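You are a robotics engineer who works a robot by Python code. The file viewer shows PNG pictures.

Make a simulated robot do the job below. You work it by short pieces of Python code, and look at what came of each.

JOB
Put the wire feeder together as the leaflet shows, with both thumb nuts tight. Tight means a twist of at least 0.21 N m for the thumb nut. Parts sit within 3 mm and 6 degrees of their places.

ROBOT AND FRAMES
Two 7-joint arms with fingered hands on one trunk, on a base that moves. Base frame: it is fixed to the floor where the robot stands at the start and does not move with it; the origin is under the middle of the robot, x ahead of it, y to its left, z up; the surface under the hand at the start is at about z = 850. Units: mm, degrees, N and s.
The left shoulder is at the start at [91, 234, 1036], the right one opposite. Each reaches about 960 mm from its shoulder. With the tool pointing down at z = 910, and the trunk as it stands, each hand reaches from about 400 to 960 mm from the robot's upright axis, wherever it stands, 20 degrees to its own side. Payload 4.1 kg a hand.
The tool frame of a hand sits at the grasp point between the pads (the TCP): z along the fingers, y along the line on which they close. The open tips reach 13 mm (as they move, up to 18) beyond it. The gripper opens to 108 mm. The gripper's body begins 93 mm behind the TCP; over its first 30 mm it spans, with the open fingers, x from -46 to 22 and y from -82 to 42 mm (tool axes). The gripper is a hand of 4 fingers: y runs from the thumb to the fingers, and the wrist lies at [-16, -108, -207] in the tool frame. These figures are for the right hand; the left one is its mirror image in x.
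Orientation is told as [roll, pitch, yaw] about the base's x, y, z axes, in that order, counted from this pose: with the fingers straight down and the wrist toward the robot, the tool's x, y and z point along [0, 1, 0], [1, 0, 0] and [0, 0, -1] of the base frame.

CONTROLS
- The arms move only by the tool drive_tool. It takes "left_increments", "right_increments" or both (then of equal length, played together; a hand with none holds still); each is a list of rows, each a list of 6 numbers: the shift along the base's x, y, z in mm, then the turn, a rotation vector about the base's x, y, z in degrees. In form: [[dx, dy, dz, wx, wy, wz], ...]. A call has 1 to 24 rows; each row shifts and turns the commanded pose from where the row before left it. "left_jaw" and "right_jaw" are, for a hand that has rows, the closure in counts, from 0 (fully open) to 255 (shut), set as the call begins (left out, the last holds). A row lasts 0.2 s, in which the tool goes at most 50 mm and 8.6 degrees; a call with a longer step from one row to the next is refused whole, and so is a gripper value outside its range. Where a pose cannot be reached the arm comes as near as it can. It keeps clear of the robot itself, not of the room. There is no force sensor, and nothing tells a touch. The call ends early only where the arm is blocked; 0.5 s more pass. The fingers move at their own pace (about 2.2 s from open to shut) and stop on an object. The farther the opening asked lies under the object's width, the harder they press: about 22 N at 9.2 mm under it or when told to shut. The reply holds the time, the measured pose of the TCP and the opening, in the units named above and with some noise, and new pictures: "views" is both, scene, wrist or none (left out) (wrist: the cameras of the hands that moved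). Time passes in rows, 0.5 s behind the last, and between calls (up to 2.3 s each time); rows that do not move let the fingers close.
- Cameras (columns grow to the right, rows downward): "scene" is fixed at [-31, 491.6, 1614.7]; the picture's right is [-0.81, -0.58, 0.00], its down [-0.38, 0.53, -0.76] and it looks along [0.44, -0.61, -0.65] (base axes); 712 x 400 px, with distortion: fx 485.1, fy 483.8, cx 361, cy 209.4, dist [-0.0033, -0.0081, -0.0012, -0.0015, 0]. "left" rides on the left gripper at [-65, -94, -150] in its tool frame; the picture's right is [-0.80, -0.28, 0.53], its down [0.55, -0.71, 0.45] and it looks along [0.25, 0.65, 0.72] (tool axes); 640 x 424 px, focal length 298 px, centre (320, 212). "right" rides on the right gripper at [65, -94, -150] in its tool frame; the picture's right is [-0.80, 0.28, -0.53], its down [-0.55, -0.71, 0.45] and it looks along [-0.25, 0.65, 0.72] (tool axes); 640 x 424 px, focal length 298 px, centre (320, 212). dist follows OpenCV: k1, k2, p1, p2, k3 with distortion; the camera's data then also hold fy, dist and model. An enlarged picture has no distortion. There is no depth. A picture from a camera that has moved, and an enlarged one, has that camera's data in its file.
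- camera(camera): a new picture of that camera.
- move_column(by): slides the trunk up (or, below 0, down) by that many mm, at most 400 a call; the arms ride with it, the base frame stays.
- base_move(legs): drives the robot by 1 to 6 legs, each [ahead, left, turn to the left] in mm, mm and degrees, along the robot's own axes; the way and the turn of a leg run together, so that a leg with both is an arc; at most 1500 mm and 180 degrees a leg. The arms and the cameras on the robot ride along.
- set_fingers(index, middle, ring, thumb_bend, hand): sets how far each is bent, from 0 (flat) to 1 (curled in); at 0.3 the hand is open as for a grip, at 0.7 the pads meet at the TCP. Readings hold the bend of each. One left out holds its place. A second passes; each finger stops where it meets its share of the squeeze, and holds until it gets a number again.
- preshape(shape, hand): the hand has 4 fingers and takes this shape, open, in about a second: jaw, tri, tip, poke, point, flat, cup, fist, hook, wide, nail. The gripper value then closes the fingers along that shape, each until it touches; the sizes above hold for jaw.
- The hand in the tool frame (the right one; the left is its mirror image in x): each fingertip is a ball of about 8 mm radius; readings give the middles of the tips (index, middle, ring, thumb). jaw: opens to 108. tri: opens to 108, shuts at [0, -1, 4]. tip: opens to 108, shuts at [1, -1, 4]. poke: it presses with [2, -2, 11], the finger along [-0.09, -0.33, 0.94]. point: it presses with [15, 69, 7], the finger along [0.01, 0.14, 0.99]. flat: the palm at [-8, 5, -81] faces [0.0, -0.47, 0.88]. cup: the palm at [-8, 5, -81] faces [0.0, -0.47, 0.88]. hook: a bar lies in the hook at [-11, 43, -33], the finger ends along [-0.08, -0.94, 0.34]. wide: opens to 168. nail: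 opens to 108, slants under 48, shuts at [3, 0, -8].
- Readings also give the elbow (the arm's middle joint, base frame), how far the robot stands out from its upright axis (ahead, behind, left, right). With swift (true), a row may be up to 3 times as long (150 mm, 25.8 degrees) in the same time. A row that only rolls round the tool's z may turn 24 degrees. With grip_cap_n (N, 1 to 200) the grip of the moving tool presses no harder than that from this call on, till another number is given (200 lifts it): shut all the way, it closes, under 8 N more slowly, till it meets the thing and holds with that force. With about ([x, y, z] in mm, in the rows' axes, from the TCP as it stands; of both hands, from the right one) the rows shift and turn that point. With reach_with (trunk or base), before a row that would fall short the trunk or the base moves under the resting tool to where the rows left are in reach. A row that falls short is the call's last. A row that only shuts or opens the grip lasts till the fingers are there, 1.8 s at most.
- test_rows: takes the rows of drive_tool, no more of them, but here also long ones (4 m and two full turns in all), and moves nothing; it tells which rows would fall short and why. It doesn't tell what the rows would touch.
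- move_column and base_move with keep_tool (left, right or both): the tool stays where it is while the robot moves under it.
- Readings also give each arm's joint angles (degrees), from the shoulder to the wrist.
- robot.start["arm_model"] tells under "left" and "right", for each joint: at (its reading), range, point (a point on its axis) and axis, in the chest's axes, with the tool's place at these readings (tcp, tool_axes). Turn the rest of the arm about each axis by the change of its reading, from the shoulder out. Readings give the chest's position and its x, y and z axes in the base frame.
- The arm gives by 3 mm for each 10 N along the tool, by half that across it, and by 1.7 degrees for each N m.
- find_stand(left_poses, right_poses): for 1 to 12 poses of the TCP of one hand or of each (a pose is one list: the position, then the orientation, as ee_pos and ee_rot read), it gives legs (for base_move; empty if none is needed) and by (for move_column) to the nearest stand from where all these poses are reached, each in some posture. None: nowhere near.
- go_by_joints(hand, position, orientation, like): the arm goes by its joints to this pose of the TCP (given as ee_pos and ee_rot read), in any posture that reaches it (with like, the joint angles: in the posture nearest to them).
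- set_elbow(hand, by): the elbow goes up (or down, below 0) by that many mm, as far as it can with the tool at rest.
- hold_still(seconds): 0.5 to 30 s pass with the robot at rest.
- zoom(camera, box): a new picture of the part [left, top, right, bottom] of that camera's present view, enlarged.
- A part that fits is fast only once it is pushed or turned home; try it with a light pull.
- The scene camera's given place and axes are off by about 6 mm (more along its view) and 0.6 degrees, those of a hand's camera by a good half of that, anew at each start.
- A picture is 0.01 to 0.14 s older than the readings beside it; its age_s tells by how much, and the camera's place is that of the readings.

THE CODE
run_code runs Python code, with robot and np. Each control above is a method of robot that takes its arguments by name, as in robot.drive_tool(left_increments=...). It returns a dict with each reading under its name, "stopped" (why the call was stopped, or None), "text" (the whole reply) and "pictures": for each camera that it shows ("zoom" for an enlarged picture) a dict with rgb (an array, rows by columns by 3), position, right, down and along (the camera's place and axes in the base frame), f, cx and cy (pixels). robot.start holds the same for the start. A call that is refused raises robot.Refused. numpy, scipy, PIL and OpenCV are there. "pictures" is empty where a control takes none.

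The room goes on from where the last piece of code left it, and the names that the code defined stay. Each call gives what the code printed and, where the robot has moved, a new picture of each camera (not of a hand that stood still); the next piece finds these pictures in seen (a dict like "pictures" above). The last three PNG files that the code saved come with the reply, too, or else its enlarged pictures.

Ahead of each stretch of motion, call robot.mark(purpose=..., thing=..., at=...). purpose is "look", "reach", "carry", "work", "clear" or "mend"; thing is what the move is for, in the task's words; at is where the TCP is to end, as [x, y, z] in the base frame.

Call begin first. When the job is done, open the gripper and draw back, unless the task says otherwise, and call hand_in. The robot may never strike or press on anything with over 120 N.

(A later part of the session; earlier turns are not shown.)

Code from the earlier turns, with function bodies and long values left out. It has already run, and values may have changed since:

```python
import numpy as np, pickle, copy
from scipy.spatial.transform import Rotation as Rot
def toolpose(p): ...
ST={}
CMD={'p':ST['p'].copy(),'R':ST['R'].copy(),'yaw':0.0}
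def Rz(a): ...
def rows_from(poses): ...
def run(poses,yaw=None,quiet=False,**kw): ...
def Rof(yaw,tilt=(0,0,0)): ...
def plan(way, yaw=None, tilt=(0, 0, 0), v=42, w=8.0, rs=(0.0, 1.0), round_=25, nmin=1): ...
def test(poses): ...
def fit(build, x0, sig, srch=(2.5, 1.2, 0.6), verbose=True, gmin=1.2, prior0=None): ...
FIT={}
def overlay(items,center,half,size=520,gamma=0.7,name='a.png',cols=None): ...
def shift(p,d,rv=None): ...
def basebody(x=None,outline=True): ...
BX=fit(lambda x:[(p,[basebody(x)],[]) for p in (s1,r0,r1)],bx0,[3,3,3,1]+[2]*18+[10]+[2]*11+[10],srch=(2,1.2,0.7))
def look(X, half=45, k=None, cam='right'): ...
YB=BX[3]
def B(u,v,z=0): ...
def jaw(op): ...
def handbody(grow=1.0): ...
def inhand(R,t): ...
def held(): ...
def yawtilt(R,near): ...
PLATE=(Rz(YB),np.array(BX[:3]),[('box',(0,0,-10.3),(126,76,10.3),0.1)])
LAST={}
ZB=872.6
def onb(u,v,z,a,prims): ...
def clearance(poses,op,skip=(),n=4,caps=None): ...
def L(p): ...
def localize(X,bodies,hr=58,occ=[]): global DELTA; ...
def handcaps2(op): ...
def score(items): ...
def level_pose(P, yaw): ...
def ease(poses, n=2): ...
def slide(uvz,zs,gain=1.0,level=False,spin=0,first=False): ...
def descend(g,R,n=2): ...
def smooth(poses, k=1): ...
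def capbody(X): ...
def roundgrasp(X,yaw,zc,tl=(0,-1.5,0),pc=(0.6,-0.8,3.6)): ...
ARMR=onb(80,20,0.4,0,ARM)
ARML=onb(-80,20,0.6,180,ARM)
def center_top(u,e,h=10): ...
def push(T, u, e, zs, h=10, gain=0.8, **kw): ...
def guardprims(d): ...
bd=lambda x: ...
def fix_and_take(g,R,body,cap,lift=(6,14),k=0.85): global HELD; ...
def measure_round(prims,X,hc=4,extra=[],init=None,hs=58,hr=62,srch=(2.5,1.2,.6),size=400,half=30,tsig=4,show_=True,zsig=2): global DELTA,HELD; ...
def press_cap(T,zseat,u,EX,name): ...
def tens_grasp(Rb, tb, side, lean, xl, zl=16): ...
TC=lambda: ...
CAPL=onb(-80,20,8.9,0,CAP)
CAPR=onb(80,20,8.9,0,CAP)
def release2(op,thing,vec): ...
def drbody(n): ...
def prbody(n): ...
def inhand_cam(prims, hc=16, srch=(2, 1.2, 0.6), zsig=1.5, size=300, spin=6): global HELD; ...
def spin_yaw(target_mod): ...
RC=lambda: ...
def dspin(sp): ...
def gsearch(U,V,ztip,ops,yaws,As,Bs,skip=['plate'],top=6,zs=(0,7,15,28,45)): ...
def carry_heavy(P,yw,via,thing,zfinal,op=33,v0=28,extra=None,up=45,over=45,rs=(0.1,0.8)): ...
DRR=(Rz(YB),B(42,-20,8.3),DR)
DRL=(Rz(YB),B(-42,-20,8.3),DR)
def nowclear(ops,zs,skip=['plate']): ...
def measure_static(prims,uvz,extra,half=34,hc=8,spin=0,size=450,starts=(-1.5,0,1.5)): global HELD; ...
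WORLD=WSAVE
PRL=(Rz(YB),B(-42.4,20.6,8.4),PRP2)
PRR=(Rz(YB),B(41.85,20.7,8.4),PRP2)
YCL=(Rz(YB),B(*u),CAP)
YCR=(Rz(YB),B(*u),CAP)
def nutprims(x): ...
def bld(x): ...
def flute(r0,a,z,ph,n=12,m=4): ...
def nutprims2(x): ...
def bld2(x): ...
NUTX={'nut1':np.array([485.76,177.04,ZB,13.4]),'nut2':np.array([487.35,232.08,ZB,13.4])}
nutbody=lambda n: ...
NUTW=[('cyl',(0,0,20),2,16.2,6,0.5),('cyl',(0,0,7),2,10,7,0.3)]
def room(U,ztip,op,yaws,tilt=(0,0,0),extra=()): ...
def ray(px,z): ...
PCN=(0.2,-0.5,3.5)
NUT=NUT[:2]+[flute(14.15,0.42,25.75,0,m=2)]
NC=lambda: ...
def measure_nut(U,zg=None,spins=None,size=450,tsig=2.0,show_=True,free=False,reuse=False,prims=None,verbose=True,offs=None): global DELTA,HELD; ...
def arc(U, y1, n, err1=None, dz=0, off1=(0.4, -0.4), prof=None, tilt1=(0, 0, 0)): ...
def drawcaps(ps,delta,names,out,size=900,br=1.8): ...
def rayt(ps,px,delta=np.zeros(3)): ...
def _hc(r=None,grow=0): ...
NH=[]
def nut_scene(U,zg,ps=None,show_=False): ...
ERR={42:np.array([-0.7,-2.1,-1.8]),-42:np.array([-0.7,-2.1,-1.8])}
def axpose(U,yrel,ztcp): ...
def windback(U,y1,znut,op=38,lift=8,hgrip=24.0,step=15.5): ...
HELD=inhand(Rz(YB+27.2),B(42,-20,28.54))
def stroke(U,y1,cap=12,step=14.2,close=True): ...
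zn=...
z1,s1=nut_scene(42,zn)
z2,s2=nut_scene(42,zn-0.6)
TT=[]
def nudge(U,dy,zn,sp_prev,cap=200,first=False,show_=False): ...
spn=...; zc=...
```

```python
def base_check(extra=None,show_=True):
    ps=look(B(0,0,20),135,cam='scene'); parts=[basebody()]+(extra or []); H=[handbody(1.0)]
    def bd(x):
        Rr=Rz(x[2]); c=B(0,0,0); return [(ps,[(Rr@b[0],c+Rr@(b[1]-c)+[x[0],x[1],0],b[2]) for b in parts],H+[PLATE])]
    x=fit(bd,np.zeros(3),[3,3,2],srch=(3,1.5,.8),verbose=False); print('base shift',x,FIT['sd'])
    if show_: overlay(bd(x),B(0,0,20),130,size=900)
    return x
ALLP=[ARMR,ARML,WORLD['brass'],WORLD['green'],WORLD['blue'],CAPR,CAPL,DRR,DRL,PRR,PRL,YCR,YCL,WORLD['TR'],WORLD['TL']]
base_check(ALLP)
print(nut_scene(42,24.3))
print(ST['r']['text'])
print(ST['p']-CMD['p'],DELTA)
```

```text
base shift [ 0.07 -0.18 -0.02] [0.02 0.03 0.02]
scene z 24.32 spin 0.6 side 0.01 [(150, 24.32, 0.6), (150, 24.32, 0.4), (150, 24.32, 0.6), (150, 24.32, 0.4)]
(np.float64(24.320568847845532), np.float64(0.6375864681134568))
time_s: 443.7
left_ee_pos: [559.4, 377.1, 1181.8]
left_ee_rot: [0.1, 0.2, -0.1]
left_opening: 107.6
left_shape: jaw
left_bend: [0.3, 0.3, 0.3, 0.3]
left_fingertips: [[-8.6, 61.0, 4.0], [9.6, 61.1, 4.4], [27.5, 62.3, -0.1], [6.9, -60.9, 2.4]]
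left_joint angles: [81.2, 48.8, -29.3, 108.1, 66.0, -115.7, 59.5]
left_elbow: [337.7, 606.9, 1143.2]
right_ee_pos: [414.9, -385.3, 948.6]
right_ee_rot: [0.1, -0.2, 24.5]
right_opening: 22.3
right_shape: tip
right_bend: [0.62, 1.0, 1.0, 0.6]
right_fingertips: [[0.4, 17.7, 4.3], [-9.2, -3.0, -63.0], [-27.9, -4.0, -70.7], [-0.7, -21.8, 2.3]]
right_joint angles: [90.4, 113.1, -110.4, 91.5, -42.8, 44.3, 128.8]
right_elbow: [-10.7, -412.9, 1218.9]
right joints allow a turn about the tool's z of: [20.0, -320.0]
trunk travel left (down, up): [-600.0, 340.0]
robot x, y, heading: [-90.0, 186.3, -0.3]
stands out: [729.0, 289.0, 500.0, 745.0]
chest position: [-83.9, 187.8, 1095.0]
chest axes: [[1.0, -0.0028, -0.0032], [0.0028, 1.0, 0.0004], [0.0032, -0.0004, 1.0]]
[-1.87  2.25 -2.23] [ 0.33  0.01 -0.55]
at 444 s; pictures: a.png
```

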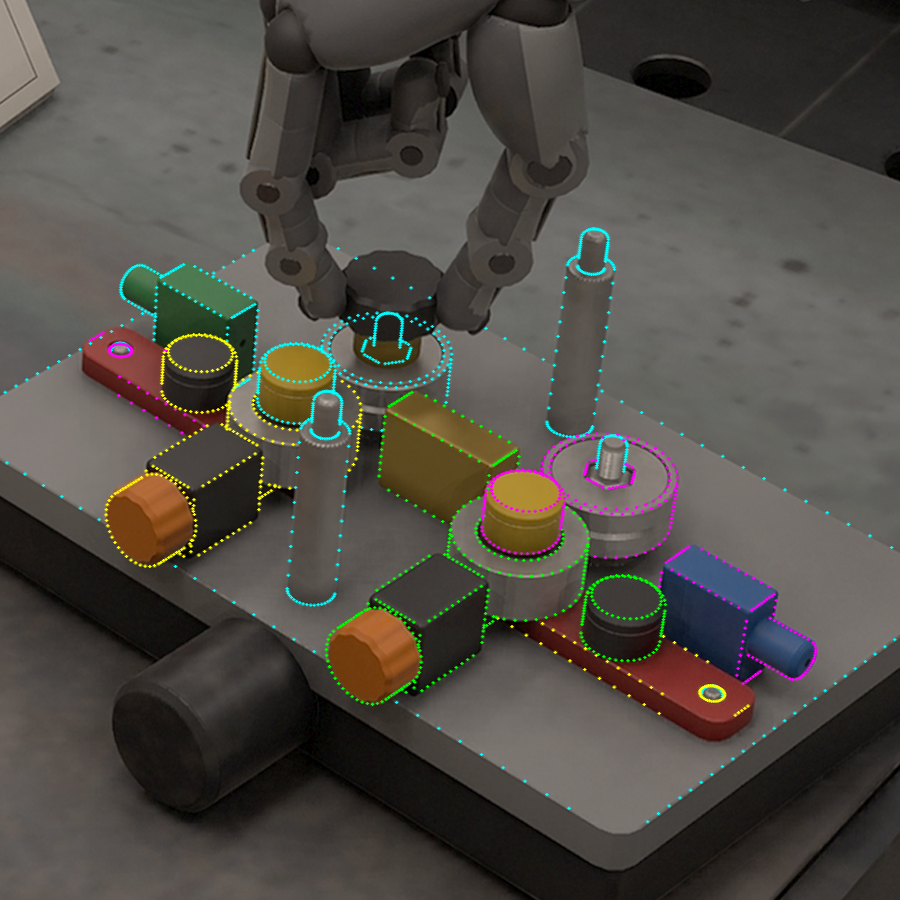

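```python
def avgpose(n=12):
    P=[];W=[]
    for i in range(n):
        p=robot.camera(camera='right')['pictures']['right']; a,b=toolpose(p); P.append(a-CMD['p']); W.append(Rot.from_matrix(b@CMD['R'].T).as_rotvec(degrees=True))
    P=np.array(P);W=np.array(W); return P.mean(0),W.mean(0),P.std(0),W.std(0)
def handvis(U):
    # hand pose against the base from the hand camera alone
    pr=dict(ST['cam'],cam='right'); pr=look(B(0,0,25),125,k=2); fixed=[basebody()]+ALLP; H=[handbody(1.5),PLATE,(Rz(0),B(U,-20,24.3),NUTW)]
    bd=lambda x:[(shift(pr,x[:3],x[3:]),fixed,H)]
    x=fit(bd,np.zeros(6),[3]*3+[1]*3,srch=(3,1.5,.8,.5),verbose=False); q=bd(x)[0][0]
    Rc=np.c_[q['right'],q['down'],q['along']]; return np.array(q['position']),Rc,FIT['sd']
L1=avgpose(); print('loaded',L1)
v1=handvis(42)
robot.mark(purpose='clear',thing='thumb nut',at=L(CMD['p']+ERR[42]))
r=run([(CMD['p'].copy(),CMD['R'])],right_jaw=jaw(38),quiet=True)
L0=avgpose(); print('free',L0)
v0=handvis(42)
print('spring-back',L1[0]-L0[0],L1[1]-L0[1],'in tool',CMD['R'].T@(L1[0]-L0[0]))
print('by vision',Rot.from_matrix(v1[1]@v0[1].T).as_rotvec(degrees=True),v1[0]-v0[0],v0[2])
print(nut_scene(42,24.3))
```

```text
loaded (array([-1.87,  2.25, -2.23]), array([0.02, 0.08, 1.12]), array([0., 0., 0.]), array([0., 0., 0.]))
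free (array([ 0.31, -1.59, -2.27]), array([ 0.09, -0.07,  0.34]), array([0., 0., 0.]), array([0., 0., 0.]))
spring-back [-2.19  3.84  0.05] [-0.07  0.14  0.78] in tool [ 4.39 -0.5  -0.05]
by vision [-0.01  0.08  0.8 ] [-1.27  2.49 -0.21] [0.12 0.18 0.11 0.05 0.04 0.02]
scene z 24.51 spin 1.3 side 0.02 [(185, 24.51, 1.3), (184, 24.51, 1.0), (184, 24.51, 1.0), (184, 24.51, 0.9)]
(np.float64(24.50764193911633), np.float64(1.307608233679722))
at 445 s; pictures: scene, right, 1204_zoom.png, 1205_zoom.png, 1206_zoom.png
```

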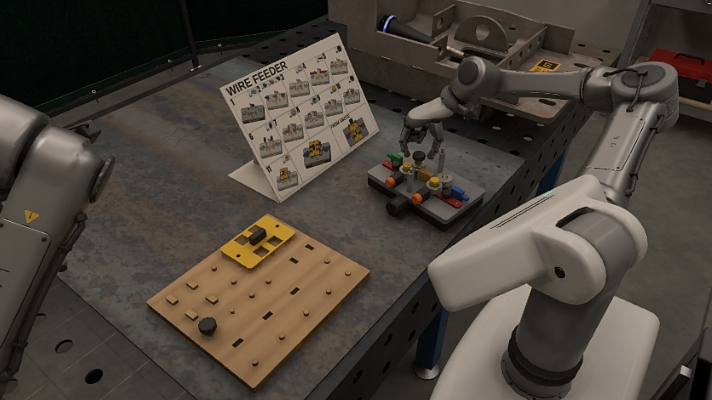

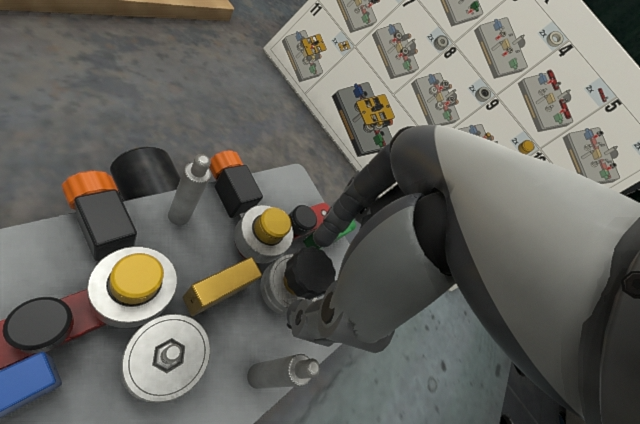

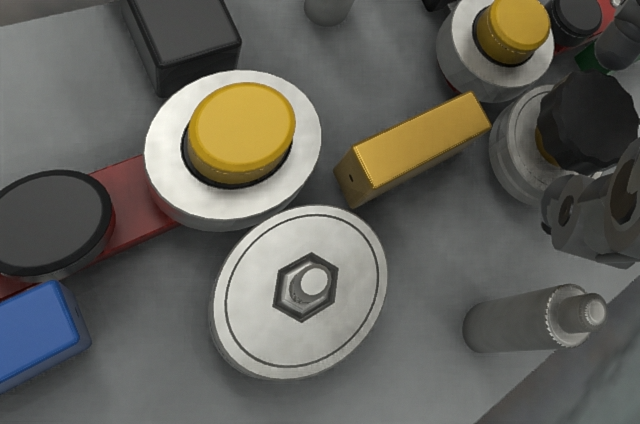

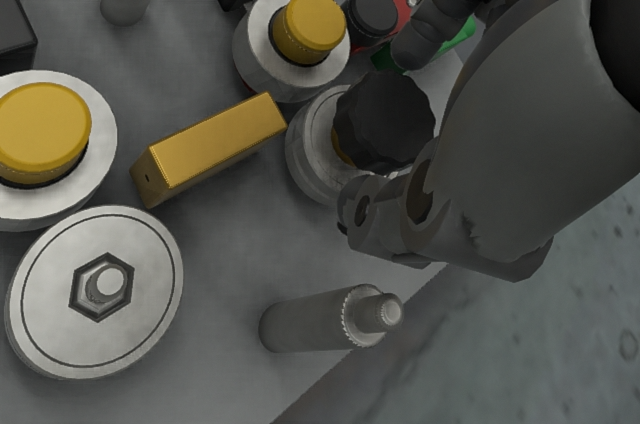

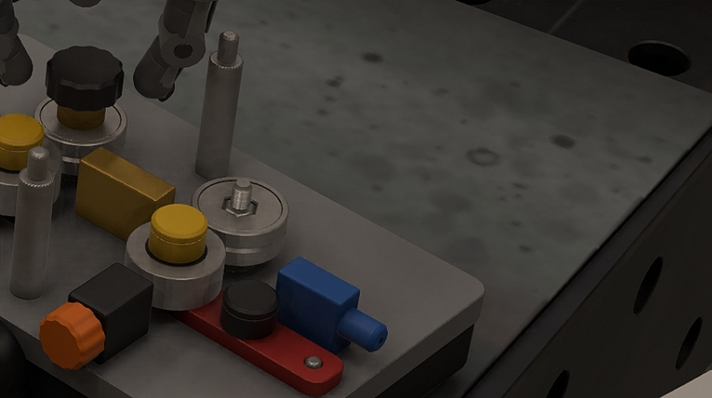

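```python
WORLD['nutR']=onb(42,-20,24.5,0,NUTW); NUTR=(Rz(YB+1.2),B(42,-20,24.5),NUT)
del WORLD['nut2']
yaw=-178; tl=(0,0,0)
g,R=roundgrasp(NUTX['nut2'],yaw,ZB+20.3,tl,pc=PCN)
for w in (8.0,8.2,8.4):
    poses,_=plan([CMD['p']+[0,0,55],np.array([430,-280,1015.]),np.array([475,140,985.]),g+[0,0,66],g+[0,0,16]],yaw,tl,rs=(0.03,0.93),round_=30,v=46,w=w); poses=ease(poses)
    print(len(poses))
    if len(poses)<=23: break
t=test(poses[-23:]+[(g,R)]) if len(poses)>23 else test(poses+[(g,R)]); c=clearance(poses[1:]+[(g,R)],0,caps=handcaps2(43),skip=['board']); print(t.split('\n')[0],c, np.abs(np.array(rows_from(poses))).max(0))
```

```text
25
25
24
every row is in reach [('base12', 35.9, 'th tip', 0), ('nutR', 39.7, 'th tip', 0), ('base4', 41.2, 'th tip', 3), ('base11', 42.3, 'th tip', 0)] [ 4.46 33.34 34.81  0.    0.    8.26]
at 445 s; pictures: scene
```

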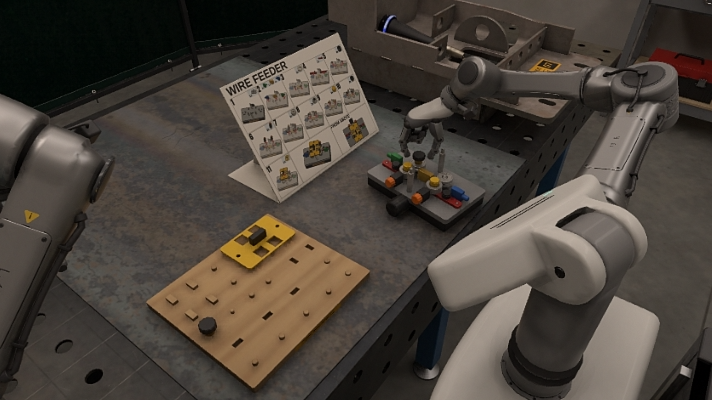

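```python
robot.mark(purpose='reach',thing='thumb nut',at=L(g))
r=run(poses,yaw,right_jaw=jaw(41))
d=localize(NUTX['nut2'][:3]+[0,0,18],[nutbody('nut2')],45)
overlay(LAST['loc'],NUTX['nut2'][:3]+[0,0,18],40,size=450)
```

```text
t 451.1 stop None | tcp [486.12 232.48 909.53] rpy [   0.2    -0.1  -177.78] | cmd-diff [-0.72  0.22 -2.87] [-0.2   0.09  0.22] | open 43.5 tips [-0.3, 29.0, 3.8] [-2.3, -29.5, 3.5] q [ 99.  18. -99.  50. -40. 103.  44.]
delta [ 0.32 -0.68  0.05 -0.02 -0.01  0.02] true-cmd [-0.4  -0.46 -2.82] n 211 tips [[457.45 230.96 905.83]
 [515.83 235.23 906.03]]
at 451 s; pictures: scene, right, a.png
```

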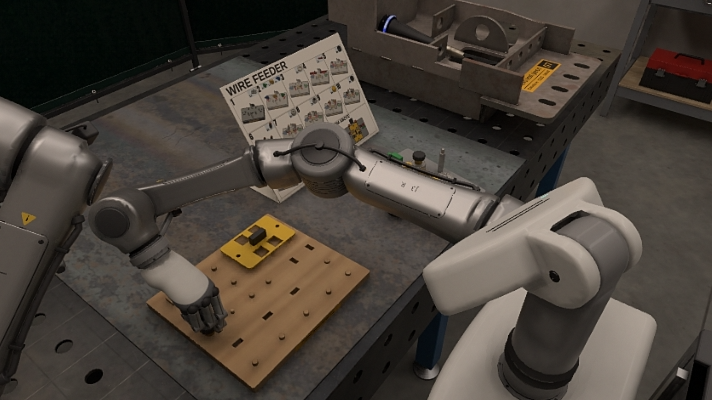

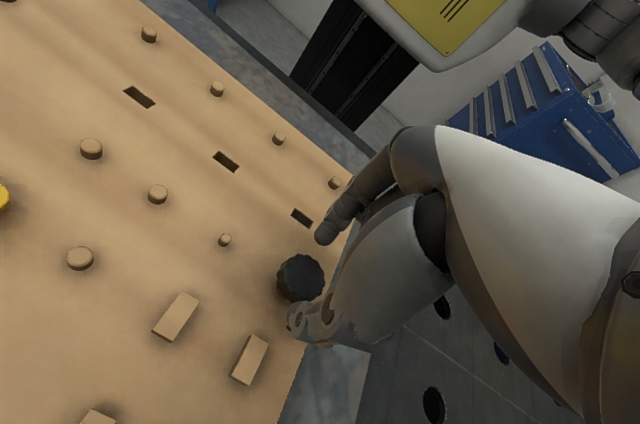

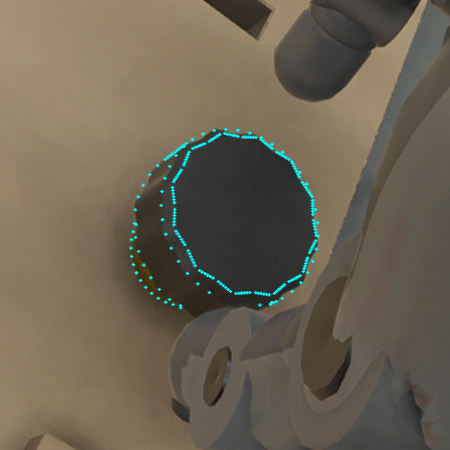

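```python
off=ST['p']+DELTA-CMD['p']
descend(g-off*[0.7,0.7,0.9],R)
d=localize(NUTX['nut2'][:3]+[0,0,18],[nutbody('nut2')],45)
print(g, ST['p']+DELTA-g, R.T@(ST['p']+DELTA-g))
overlay(LAST['loc'],NUTX['nut2'][:3]+[0,0,18],40,size=400)
```

```text
delta [ 0.11 -0.08  0.45  0.01  0.01  0.  ] true-cmd [ 0.11 -2.16 -2.33] n 192 tips [[458.23 229.63 892.85]
 [516.62 233.82 893.06]]
[486.84 232.26 896.4 ] [ 0.39 -1.83  0.21] [ 1.85 -0.32 -0.21]
at 452 s; pictures: scene, right, a.png
```

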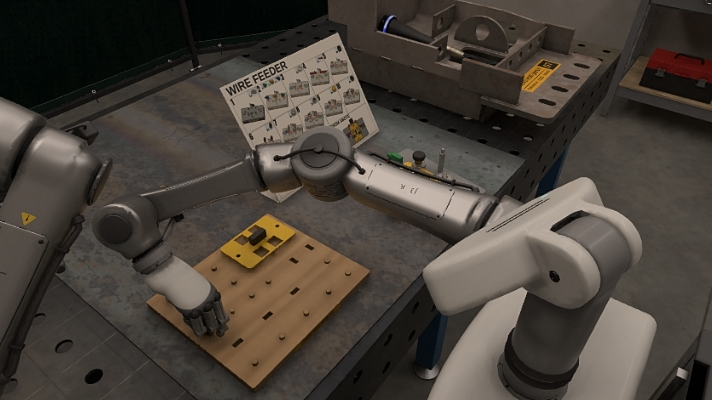

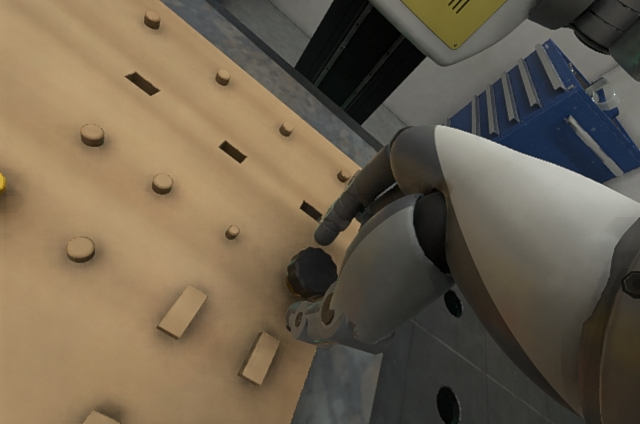

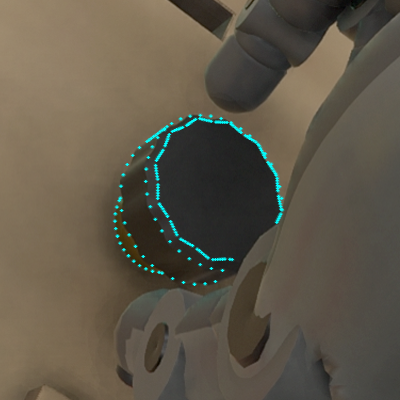

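```python
b=nutbody('nut2')
fix_and_take(g+R@[0.7,0,0],R,(b[0],b[1]),12,lift=(6,14))
inhand_cam(NUT,hc=25,spin=4,zsig=0.8,size=400)
print(ST['r']['right_fingertips'],ST['r']['right_opening'],held()[1], held()[0][:,2], HELD[1]+HELD[0]@[0,0,20])
```

```text
t 453.7 stop None | tcp [485.87 231.58 895.95] rpy [   0.16   -0.14 -177.83] | cmd-diff [-0.95 -1.97 -2.81] [-0.16  0.13  0.17] | open 28.3 tips [0.1, 19.5, 4.4] [-0.9, -21.7, 3.9] q [  98.   18. -100.   50.  -41.  102.   44.]
change [-0.05  0.9  -0.4   2.26 -3.22 -5.42] inhand [-2.19 -0.58 23.37] top px [317.78 268.04]
[[0.1, 19.5, 4.4], [-9.5, -3.5, -63.2], [-26.7, -4.8, -70.1], [-0.9, -21.7, 3.9]] 28.4 [487.03 232.45 888.  ] [-0.04 -0.06  1.  ] [-1.01  0.24  3.42]
at 455 s; pictures: scene, right, a.png
```

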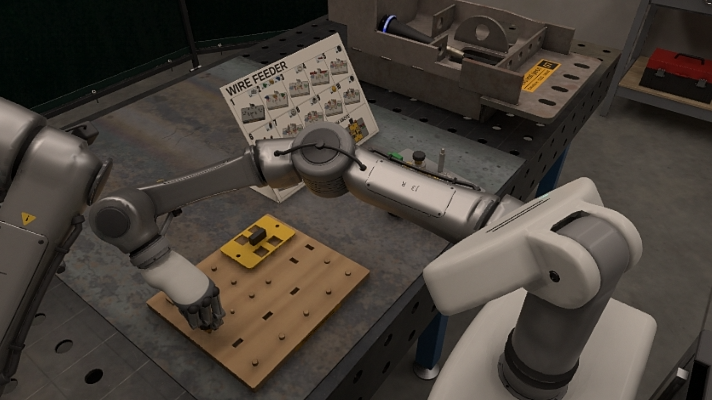

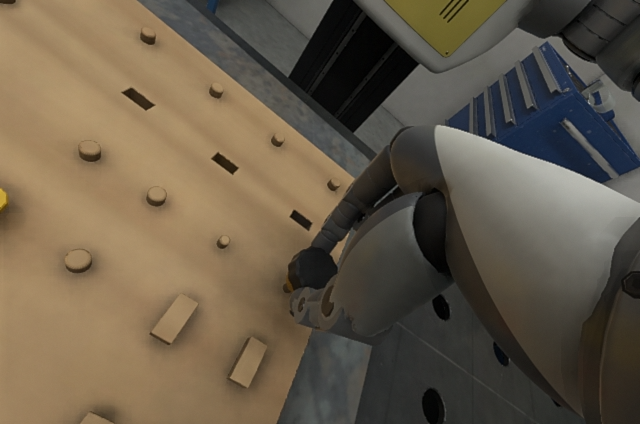

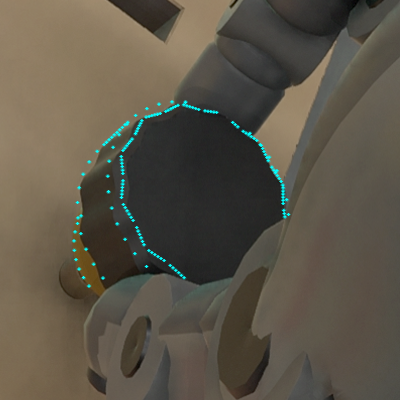

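```python
def inhand_nut(t_in=(0,-0.5,23.3)):
    global HELD
    R0_,t0=held(); sp0=np.degrees(np.arctan2(R0_[1,0],R0_[0,0])); t0=ST['p']+ST['R']@np.array(t_in); X=t0+[0,0,20]; pr=look(X,32); Hb=[handbody(0.5)]; res=[]
    def part(x): Rr=Rot.from_rotvec(ST['R']@np.r_[x[3],x[4],0],degrees=True).as_matrix()@Rz(sp0+x[5]); return (Rr,X+ST['R']@x[:3]-Rr@[0,0,20],NUT)
    bd=lambda x:[(pr,[part(x)],Hb)]
    for s in (-10,0,10):
        for dx in (-1.5,0,1.5):
            x=fit(bd,np.r_[dx,0,0,0,0,s],[1.5,1.5,.8,2,2,15],srch=(1.5,1,.5),verbose=False,prior0=np.r_[0,0,0,0,0,s]); res.append((score(bd(x)),x))
    res.sort(key=lambda a:-a[0]); x=res[0][1]; HELD=inhand(*part(x)[:2]); print([(round(s),x.round(1).tolist()) for s,x in res[:3]],'inhand',HELD[1],held()[0][:,2]); overlay(bd(x),X,30,size=450)
inhand_nut()
```

```text
[(99, [-1.5, 0.0, -0.2, -1.2, 0.6, 3.0]), (99, [-1.5, 0.1, -0.1, -1.1, 0.5, 3.0]), (96, [-1.4, -0.1, -0.4, -1.1, 0.3, 2.3])] inhand [-1.25 -0.03 23.09] [0.02 0.01 1.  ]
at 455 s; pictures: a.png
```

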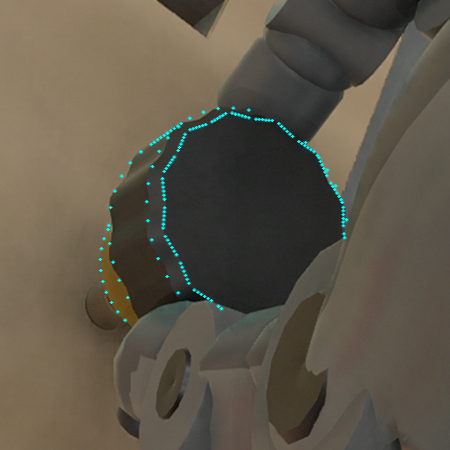

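```python
P=B(-42,-20,40.5); p,R=level_pose(P,YB-15); yaw,tl=yawtilt(R,YB-15)
done=False
for w in (8.2,8.4,8.5):
  for v in (38,42,46):
    poses,_=plan([CMD['p']+[0,0,45],np.array([450,80,985.]),np.array([345,-290,1018.]),p+[0,0,45],p],yaw,tl,rs=(0.02,0.96),round_=35,v=v,w=w); poses=smooth(poses,2)
    if len(poses)<=24: done=True; break
  if done: break
print(len(poses),tl,np.abs(np.array(rows_from(poses))).max(0))
t=test(poses); c2=clearance(poses[2:-3],0,caps=handcaps2(27)+NC(),skip=['plate','board']); c3=clearance(poses[-4:],0,caps=handcaps2(27),skip=['plate','board']); print(t.split('\n')[0],c2,c3)
print(np.array([q[0] for q in poses]).round()[[0,1,2,3,-5,-4,-3,-2,-1]])
```

```text
23 [-0.54  1.01 -0.  ] [ 9.64 34.59 20.75  0.06  0.06  8.15]
every row is in reach [('ycL', 39.7, np.int64(17), 17), ('base4', 42.0, 'ix tip', 15), ('base14', 45.9, np.int64(17), 17), ('armL', 47.1, np.int64(17), 17)] [('base14', 22.6, 'ix tip', 3), ('base12', 23.2, 'ix mid', 3), ('base11', 24.2, 'ix mid', 3), ('drL', 27.6, 'ix tip', 3)]
[[ 487.  234.  917.]
 [ 486.  230.  931.]
 [ 482.  215.  952.]
 [ 475.  186.  965.]
 [ 340. -324. 1013.]
 [ 336. -354. 1002.]
 [ 334. -371.  982.]
 [ 333. -375.  967.]
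 [ 333. -375.  964.]]
at 455 s; pictures: scene
```

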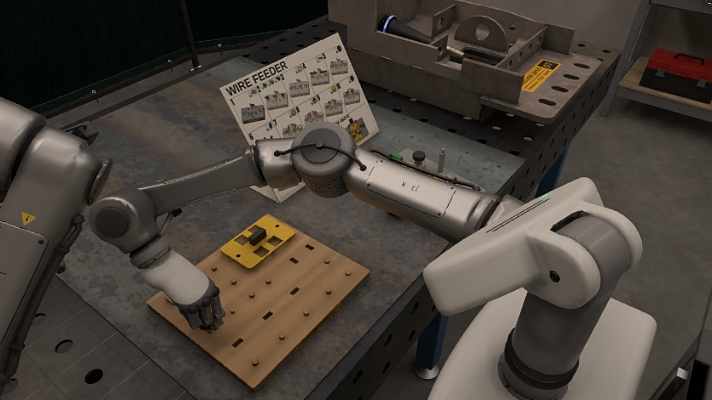

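```python
robot.mark(purpose='carry',thing='thumb nut',at=L(p-[0,0,11]))
run(poses,yaw)
EX=[ARML,WORLD['brass'],WORLD['blue'],CAPL,DRL,PRL,YCL,WORLD['TL'],NUTR]
u,e,sp=measure_nut(-42,size=520)
```

```text
t 460.5 stop None | tcp [ 333.98 -376.3   963.14] rpy [ -0.58   1.07 -25.51] | cmd-diff [ 0.86 -1.67 -0.54] [-0.01  0.07  0.26] | open 27.6 tips [1.9, 19.8, 4.7] [-1.2, -20.8, 3.1] q [ 124.  130. -118.  115. -103.   66. -145.]
NUT uvz [-40.38 -20.46  38.51] lean [ 1.18 -1.13] spin 174.4 (24.4) | tcp [-39.99 -20.05  61.59] true-cmd [ 0.93 -1.56 -1.99] yaw -14.73 d 0.27 | inhand [-0.26  0.15 23.08] [181, 180, 180, 180]
at 460 s; pictures: scene, right, a.png
```

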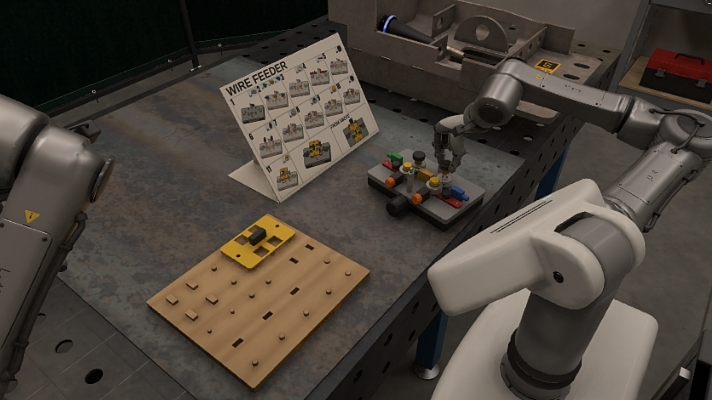

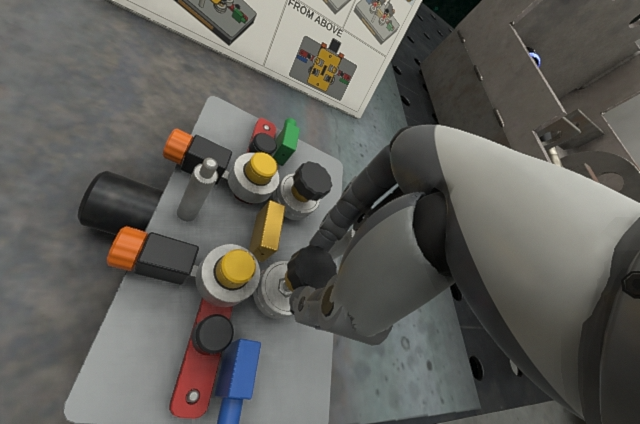

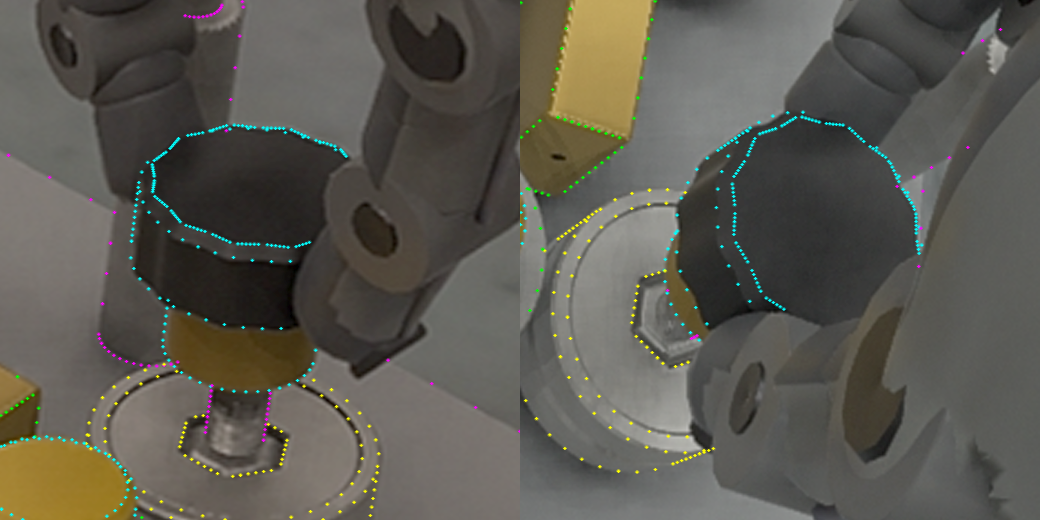

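```python
slide((-42,-20,0),[36.3],gain=0.8,level=True)
u,e,sp=measure_nut(-42,size=400)
if np.hypot(u[0]+42,u[1]+20)<1.0:
    slide((-42,-19.8,0),[34,31.5],gain=0.7)
    u,e,sp=measure_nut(-42,size=520)
print(yawtilt(CMD['R'],CMD['yaw']))
```

```text
NUT uvz [-42.24 -19.23  36.23] lean [ 0.19 -0.07] spin 173.7 (23.7) | tcp [-42.29 -18.49  58.89] true-cmd [ 0.55 -0.74 -2.46] yaw -14.75 d 0.26 | inhand [-0.22  0.16 22.68] [188, 187, 187, 187]
NUT uvz [-42.28 -19.92  31.43] lean [ 0.48 -0.97] spin 174.0 (24.0) | tcp [-42.01 -19.52  53.97] true-cmd [ 0.54 -1.38 -2.67] yaw -14.75 d 0.26 | inhand [ 0.05 -0.18 22.54] [193, 193, 193, 193]
(np.float64(-25.776745256169207), array([-1.33, -0.42, -0.  ]))
at 462 s; pictures: scene, right, a.png
```

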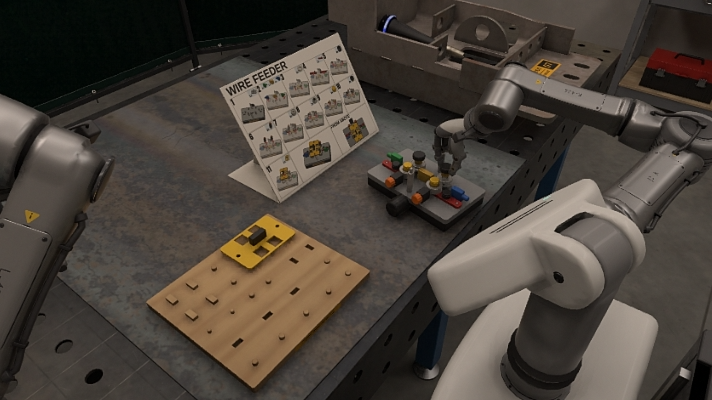

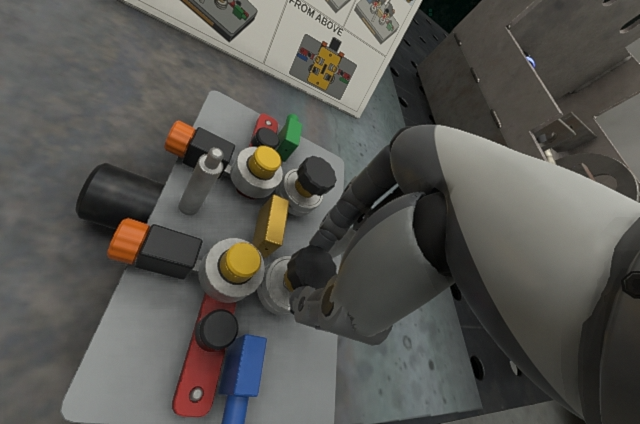

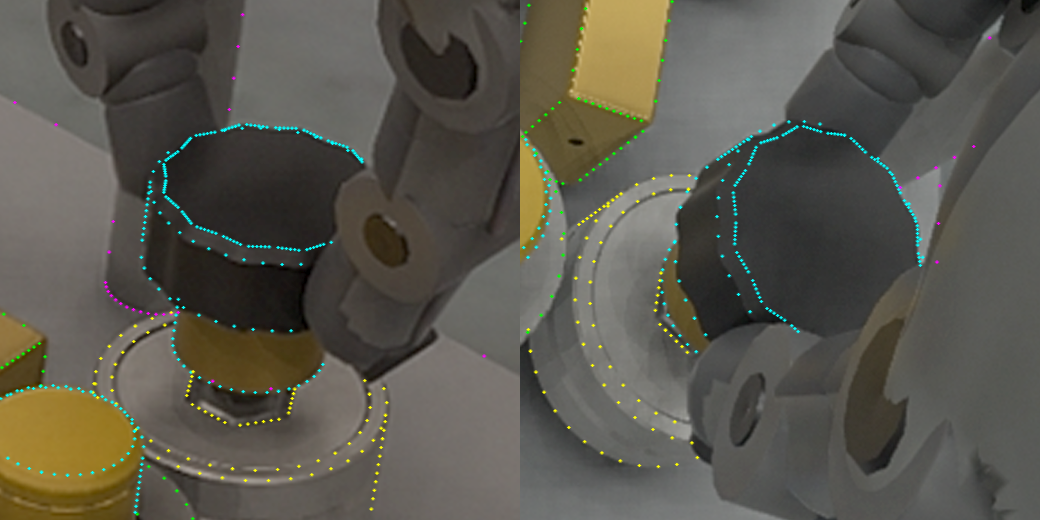

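```python
c=CMD['p'].copy(); run([(c+[0,0.2,-4.2],Rof(CMD['yaw']))],quiet=True)
u,e,sp=measure_nut(-42,size=400,offs=[(0,0,0),(0,0,1),(0,0,2),(0,0,-1)])
zs0=nut_scene(-42,u[2])
assert abs(u[2]-29.5)<0.5 and np.abs(e).max()<2
poses,yaw=arc(-42,-118,14,err1=(-0.4,-1.8),dz=0.5,off1=(0,0))
print(test(poses).split('\n')[0], min(room(-42,48,27,range(-15,-330,-5),extra=['nutR']),key=lambda x:x[1]))
robot.mark(purpose='work',thing='thumb nut',at=L(poses[-1][0]))
run(poses,yaw)
u,e,sp=measure_nut(-42,zg=29.2,spins=[-10,0,10],offs=[(0,0,0)],size=520)
zs1=nut_scene(-42,u[2])
```

```text
NUT uvz [-42.1  -19.72  29.79] lean [-0.21 -0.07] spin 173.8 (23.8) | tcp [-41.82 -19.47  51.95] true-cmd [ 0.73 -1.56 -0.48] yaw -14.75 d 0.26 | inhand [-0.26 -0.3  22.15] [180, 180, 180, 179]
scene z 29.54 spin 23.8 side 0.12 [(120, 29.54, 23.8), (120, 29.54, 23.9), (120, 29.54, 23.9), (119, 29.54, 23.9)]
every row is in reach (-95, 4.1, 'ycL', 'th tip')
t 466.1 stop None | tcp [ 332.4  -376.21  952.28] rpy [   0.18    0.01 -128.33] | cmd-diff [-0.09 -2.25 -0.76] [-0.11 -0.15  0.43] | open 26.9 tips [-0.2, 20.1, 4.3] [-1.2, -21.1, 1.4] q [ 117.   98. -125.  101.  -93.  106.  -37.]
NUT uvz [-41.96 -20.16  29.07] lean [-0.07  0.09] spin 70.0 (10.0) | tcp [-41.06 -20.38  51.58] true-cmd [ 0.45 -2.35 -1.35] yaw -117.56 d 0.44 | inhand [-0.97  0.23 22.51] [246, 245, 245]
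scene z 29.14 spin 9.9 side 0.06 [(161, 29.14, 9.9), (161, 29.14, 9.9), (161, 29.14, 9.7), (161, 29.14, 9.7)]
at 466 s; pictures: scene, right, a.png
```

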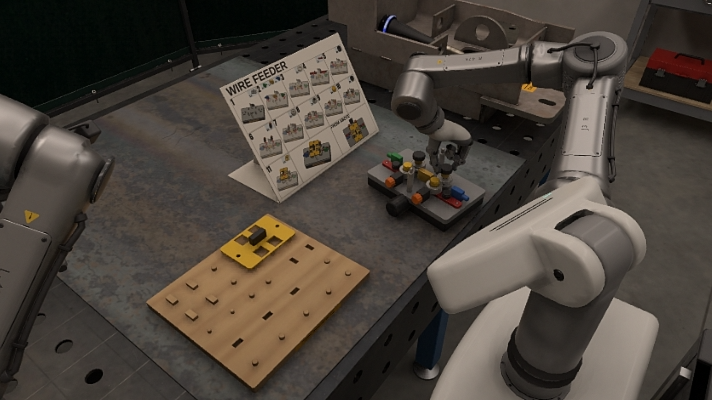

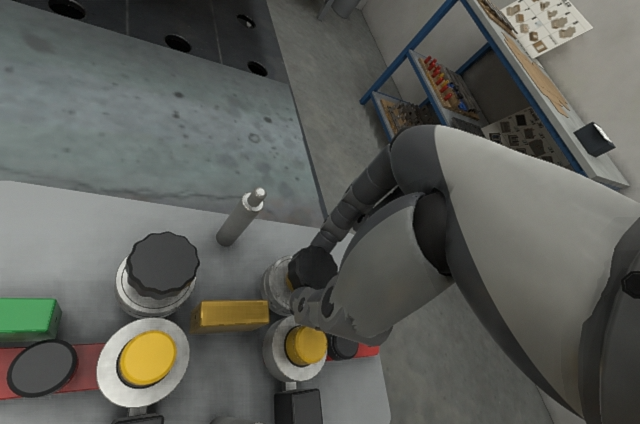

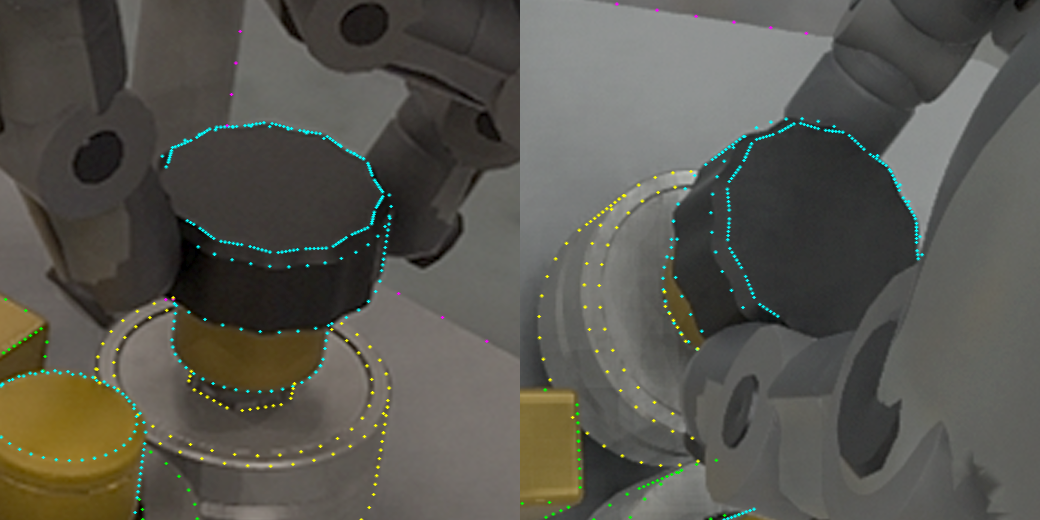

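```python
ERR[-42]=np.array([0.2,-1.8,-2.2])
zn=zs1[0]
stroke(-42,-326,close=False); z2,s2=nut_scene(-42,zn-0.72); print('advance %.2f'%(zn-z2)); zn=z2
u,e,sp=measure_nut(-42,zg=zn,spins=[-10,0,10],offs=[(0,0,0)],size=450)
print(min(room(-42,zn+20.5+8,41,range(-15,-330,-5),extra=['nutR']),key=lambda x:x[1]))
windback(-42,-12,zn); z1,s1=nut_scene(-42,zn)
u,e,sp=measure_nut(-42,zg=zn,spins=[-10,0,10],offs=[(0,0,0)],size=450)
```

```text
t 469.8 stop None | tcp [ 332.5  -374.87  951.92] rpy [ 0.02 -0.09 23.2 ] | cmd-diff [ 0.01 -0.91 -1.11] [ 0.06 -0.08 -0.04] | open 27.6 tips [0.9, 20.4, 4.3] [-0.9, -21.3, 2.5] q [  96.  126. -113.  103.  -51.   46.  133.]
scene z 28.44 spin 12.8 side 0.07 [(160, 28.44, 12.8), (160, 28.44, 12.8), (160, 28.44, 12.8), (159, 28.44, 12.9)]
advance 0.69
NUT uvz [-42.06 -19.88  28.54] lean [-0.11 -0.12] spin -136.5 (13.5) | tcp [-41.76 -19.84  50.5 ] true-cmd [-0.13 -1.69 -2.44] yaw -325.88 d 0.12 | inhand [ 0.13 -0.31 21.96] [238, 237, 233]
(-45, 8.3, 'base12', 'ix mid')
scene z 28.45 spin 12.4 side 0.06 [(172, 28.45, 12.4), (172, 28.45, 12.4), (172, 28.45, 12.4), (172, 28.46, 12.2)]
NUT uvz [-42.07 -19.93  28.51] lean [-0.05 -0.11] spin 162.8 (12.8) | tcp [-41.97 -20.27  51.44] true-cmd [ 0.18 -2.07 -3.2 ] yaw -11.34 d 0.66 | inhand [ 0.5  -0.12 22.93] [274, 272, 218]
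at 476 s; pictures: scene, right, a.png
```

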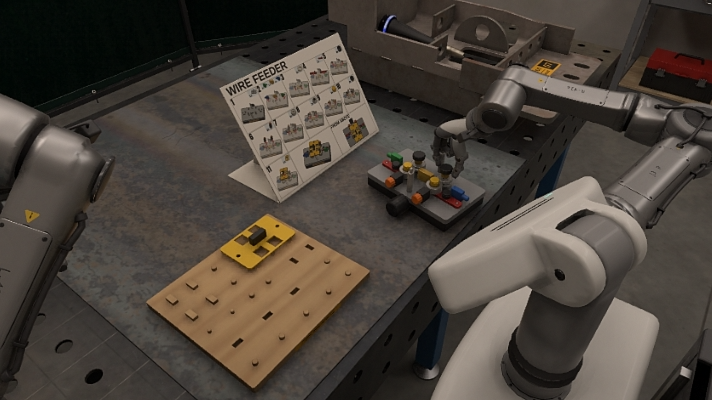

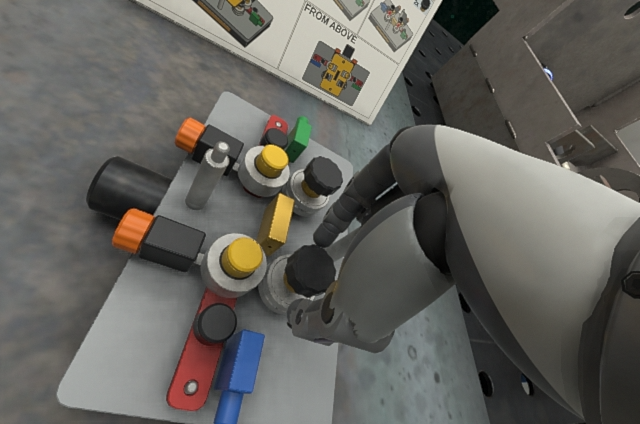

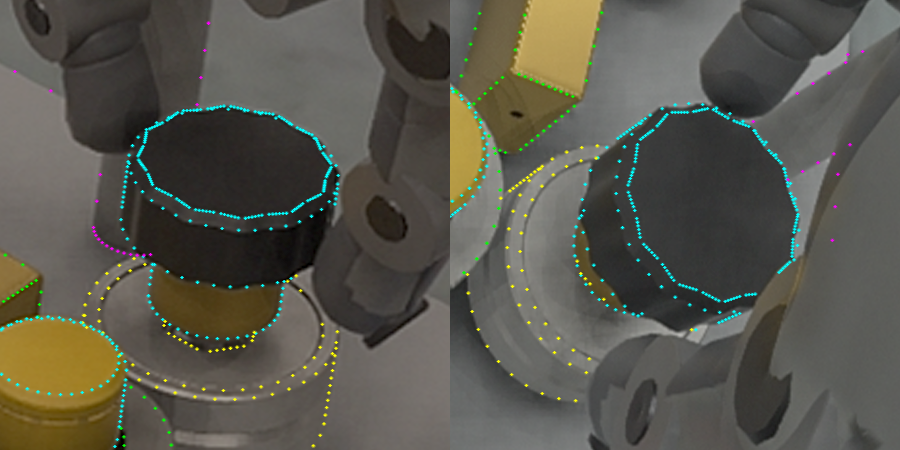

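```python
ERR[-42]=np.array([0.1,-1.9,-2.6])
for i in range(3):
    stroke(-42,-326); z2,s2=nut_scene(-42,zn-1.1); print('advance %.2f'%(zn-z2))
    ok=abs(zn-z2-1.1)<0.15; zn=z2
    if not ok: break
    windback(-42,-12,zn,hgrip=24.2); z1,s1=nut_scene(-42,zn)
    tcp=Rz(-YB)@(ST['p']-BX[:3]); print('tcp',tcp)
    if not(abs(z1-zn)<0.2 and np.hypot(tcp[0]+42,tcp[1]+20)<3.2): break
u,e,sp=measure_nut(-42,zg=zn,spins=[-10,0,10],offs=[(0,0,0)],size=450)
```

```text
t 481.7 stop None | tcp [ 332.15 -375.17  951.57] rpy [ 0.03 -0.12 23.68] | cmd-diff [ 0.26 -1.22 -3.18] [ 0.08 -0.1   0.44] | open 25.2 tips [0.5, 20.6, 3.9] [-0.7, -20.7, 3.5] q [  93.  126. -110.  103.  -50.   46.  132.]
scene z 27.37 spin 1.3 side 0.10 [(155, 27.37, 1.3), (155, 27.36, 1.2), (155, 27.36, 1.2), (155, 27.36, 1.2)]
advance 1.08
scene z 27.37 spin 1.6 side 0.04 [(157, 27.37, 1.6), (157, 27.36, 1.6), (157, 27.37, 1.6), (156, 27.36, 1.7)]
tcp [-40.57 -21.63  50.63]
t 494.1 stop None | tcp [ 333.56 -375.27  950.01] rpy [ 0.28 -0.08 23.6 ] | cmd-diff [ 1.57 -1.41 -4.26] [0.29 0.04 0.36] | open 26.9 tips [1.2, 19.4, 3.8] [-0.8, -21.9, 3.4] q [  96.  126. -113.  103.  -51.   47.  133.]
scene z 26.29 spin 16.7 side 0.05 [(160, 26.29, 16.7), (160, 26.29, 17.0), (160, 26.29, 16.8), (160, 26.29, 16.8)]
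advance 1.07
scene z 26.28 spin 14.6 side 0.09 [(169, 26.28, 14.6), (169, 26.28, 14.5), (169, 26.28, 14.7), (168, 26.27, 14.9)]
tcp [-42.24 -21.49  50.71]
t 506.1 stop None | tcp [ 332.31 -375.61  949.34] rpy [ 0.31  0.01 23.85] | cmd-diff [ 0.32 -1.75 -3.86] [0.28 0.13 0.62] | open 22.9 tips [0.1, 20.1, 5.0] [-0.6, -20.5, 1.7] q [  96.  126. -112.  103.  -50.   47.  133.]
scene z 25.17 spin 4.2 side 0.08 [(163, 25.17, 4.2), (162, 25.17, 4.1), (161, 25.17, 4.0), (161, 25.17, 4.0)]
advance 1.12
scene z 25.18 spin 3.3 side 0.06 [(167, 25.18, 3.3), (167, 25.18, 3.3), (167, 25.18, 3.3), (166, 25.18, 3.3)]
tcp [-40.27 -19.69  48.11]
NUT uvz [-41.97 -20.05  25.13] lean [-0.15 -0.  ] spin -176.8 (3.2) | tcp [-41.25 -19.94  48.48] true-cmd [ 0.85 -1.98 -3.49] yaw -11.59 d 0.41 | inhand [-0.09 -0.6  23.36] [272, 271, 269]
at 512 s; pictures: scene, a.png
```

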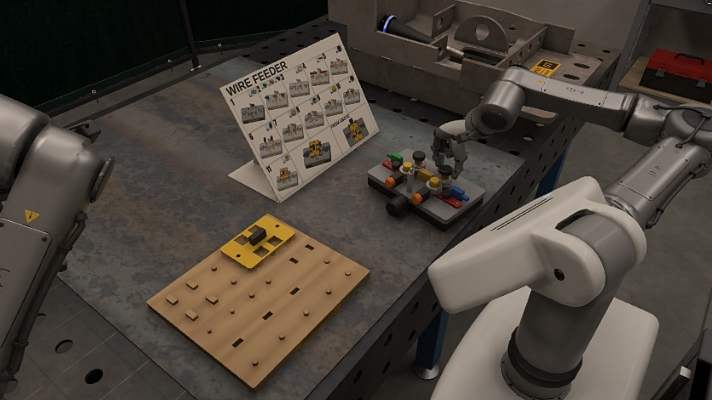

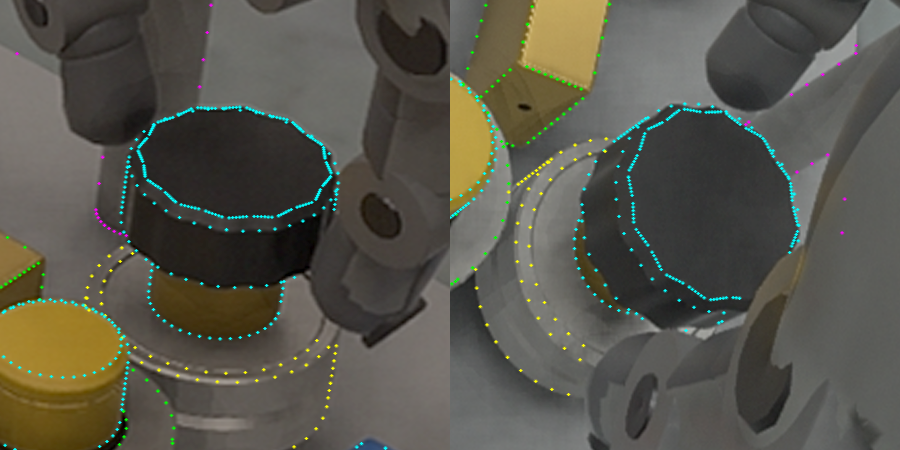

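```python
y0=CMD['yaw']; p=CMD['p'].copy()
run([(p,Rof(y0-10)),(p,Rof(y0-24))],y0-24,quiet=True)
stroke(-42,-230); z2,s2=nut_scene(-42,zn-0.66)
u,e,sp=measure_nut(-42,zg=z2,spins=[-10,0,10],offs=[(0,0,0)],size=450)
spn=sp%30; zc=u[2]
for i,dy in enumerate((-24,-24,-24)):
    spn,tr,zc=nudge(-42,dy,zc,spn,first=(i==0))
    if abs(tr)<17: break
overlay([(LAST['v'][0],[],[]),(LAST['v'][1],[],[])],B(-42,-20,42),34,size=450)
```

```text
t 517.6 stop None | tcp [ 332.52 -374.38  948.73] rpy [  0.17  -0.08 119.79] | cmd-diff [ 0.53 -0.52 -3.35] [-0.02  0.19  0.55] | open 24.9 tips [-0.2, 20.1, 4.4] [-1.5, -20.8, 3.0] q [  98.  100. -121.   77.  -40.   99.   43.]
scene z 24.60 spin 17.7 side 0.05 [(56, 24.6, 17.7), (56, 24.6, 17.8), (56, 24.6, 17.9), (55, 24.61, 18.3)]
NUT uvz [-42.03 -20.13  24.61] lean [0.1  0.27] spin -40.7 (19.3) | tcp [-41.26 -18.66  48.88] true-cmd [ 1.08 -0.72 -3.09] yaw -229.34 d 0.66 | inhand [ 1.47 -0.65 24.28] [144, 143, 139]
yaw -254 turned -23.0 of -24 z 24.54 | yaw err 0.31 | tcp [-40.48 -19.42  48.7 ] tips [ 2.1 20.2  3.7] [ -0.8 -19.6   2.8] open 24.2
yaw -278 turned -21.3 of -24 z 24.38 | yaw err 0.80 | tcp [-40.69 -19.09  48.46] tips [ 1.9 19.   5. ] [ -1.1 -20.5   3.2] open 23.8
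yaw -302 turned -19.4 of -24 z 24.32 | yaw err 1.01 | tcp [-40.2  -20.41  48.29] tips [ 1.9 19.   5. ] [ -1.1 -20.5   3.2] open 23.8
at 520 s; pictures: scene, right, a.png
```

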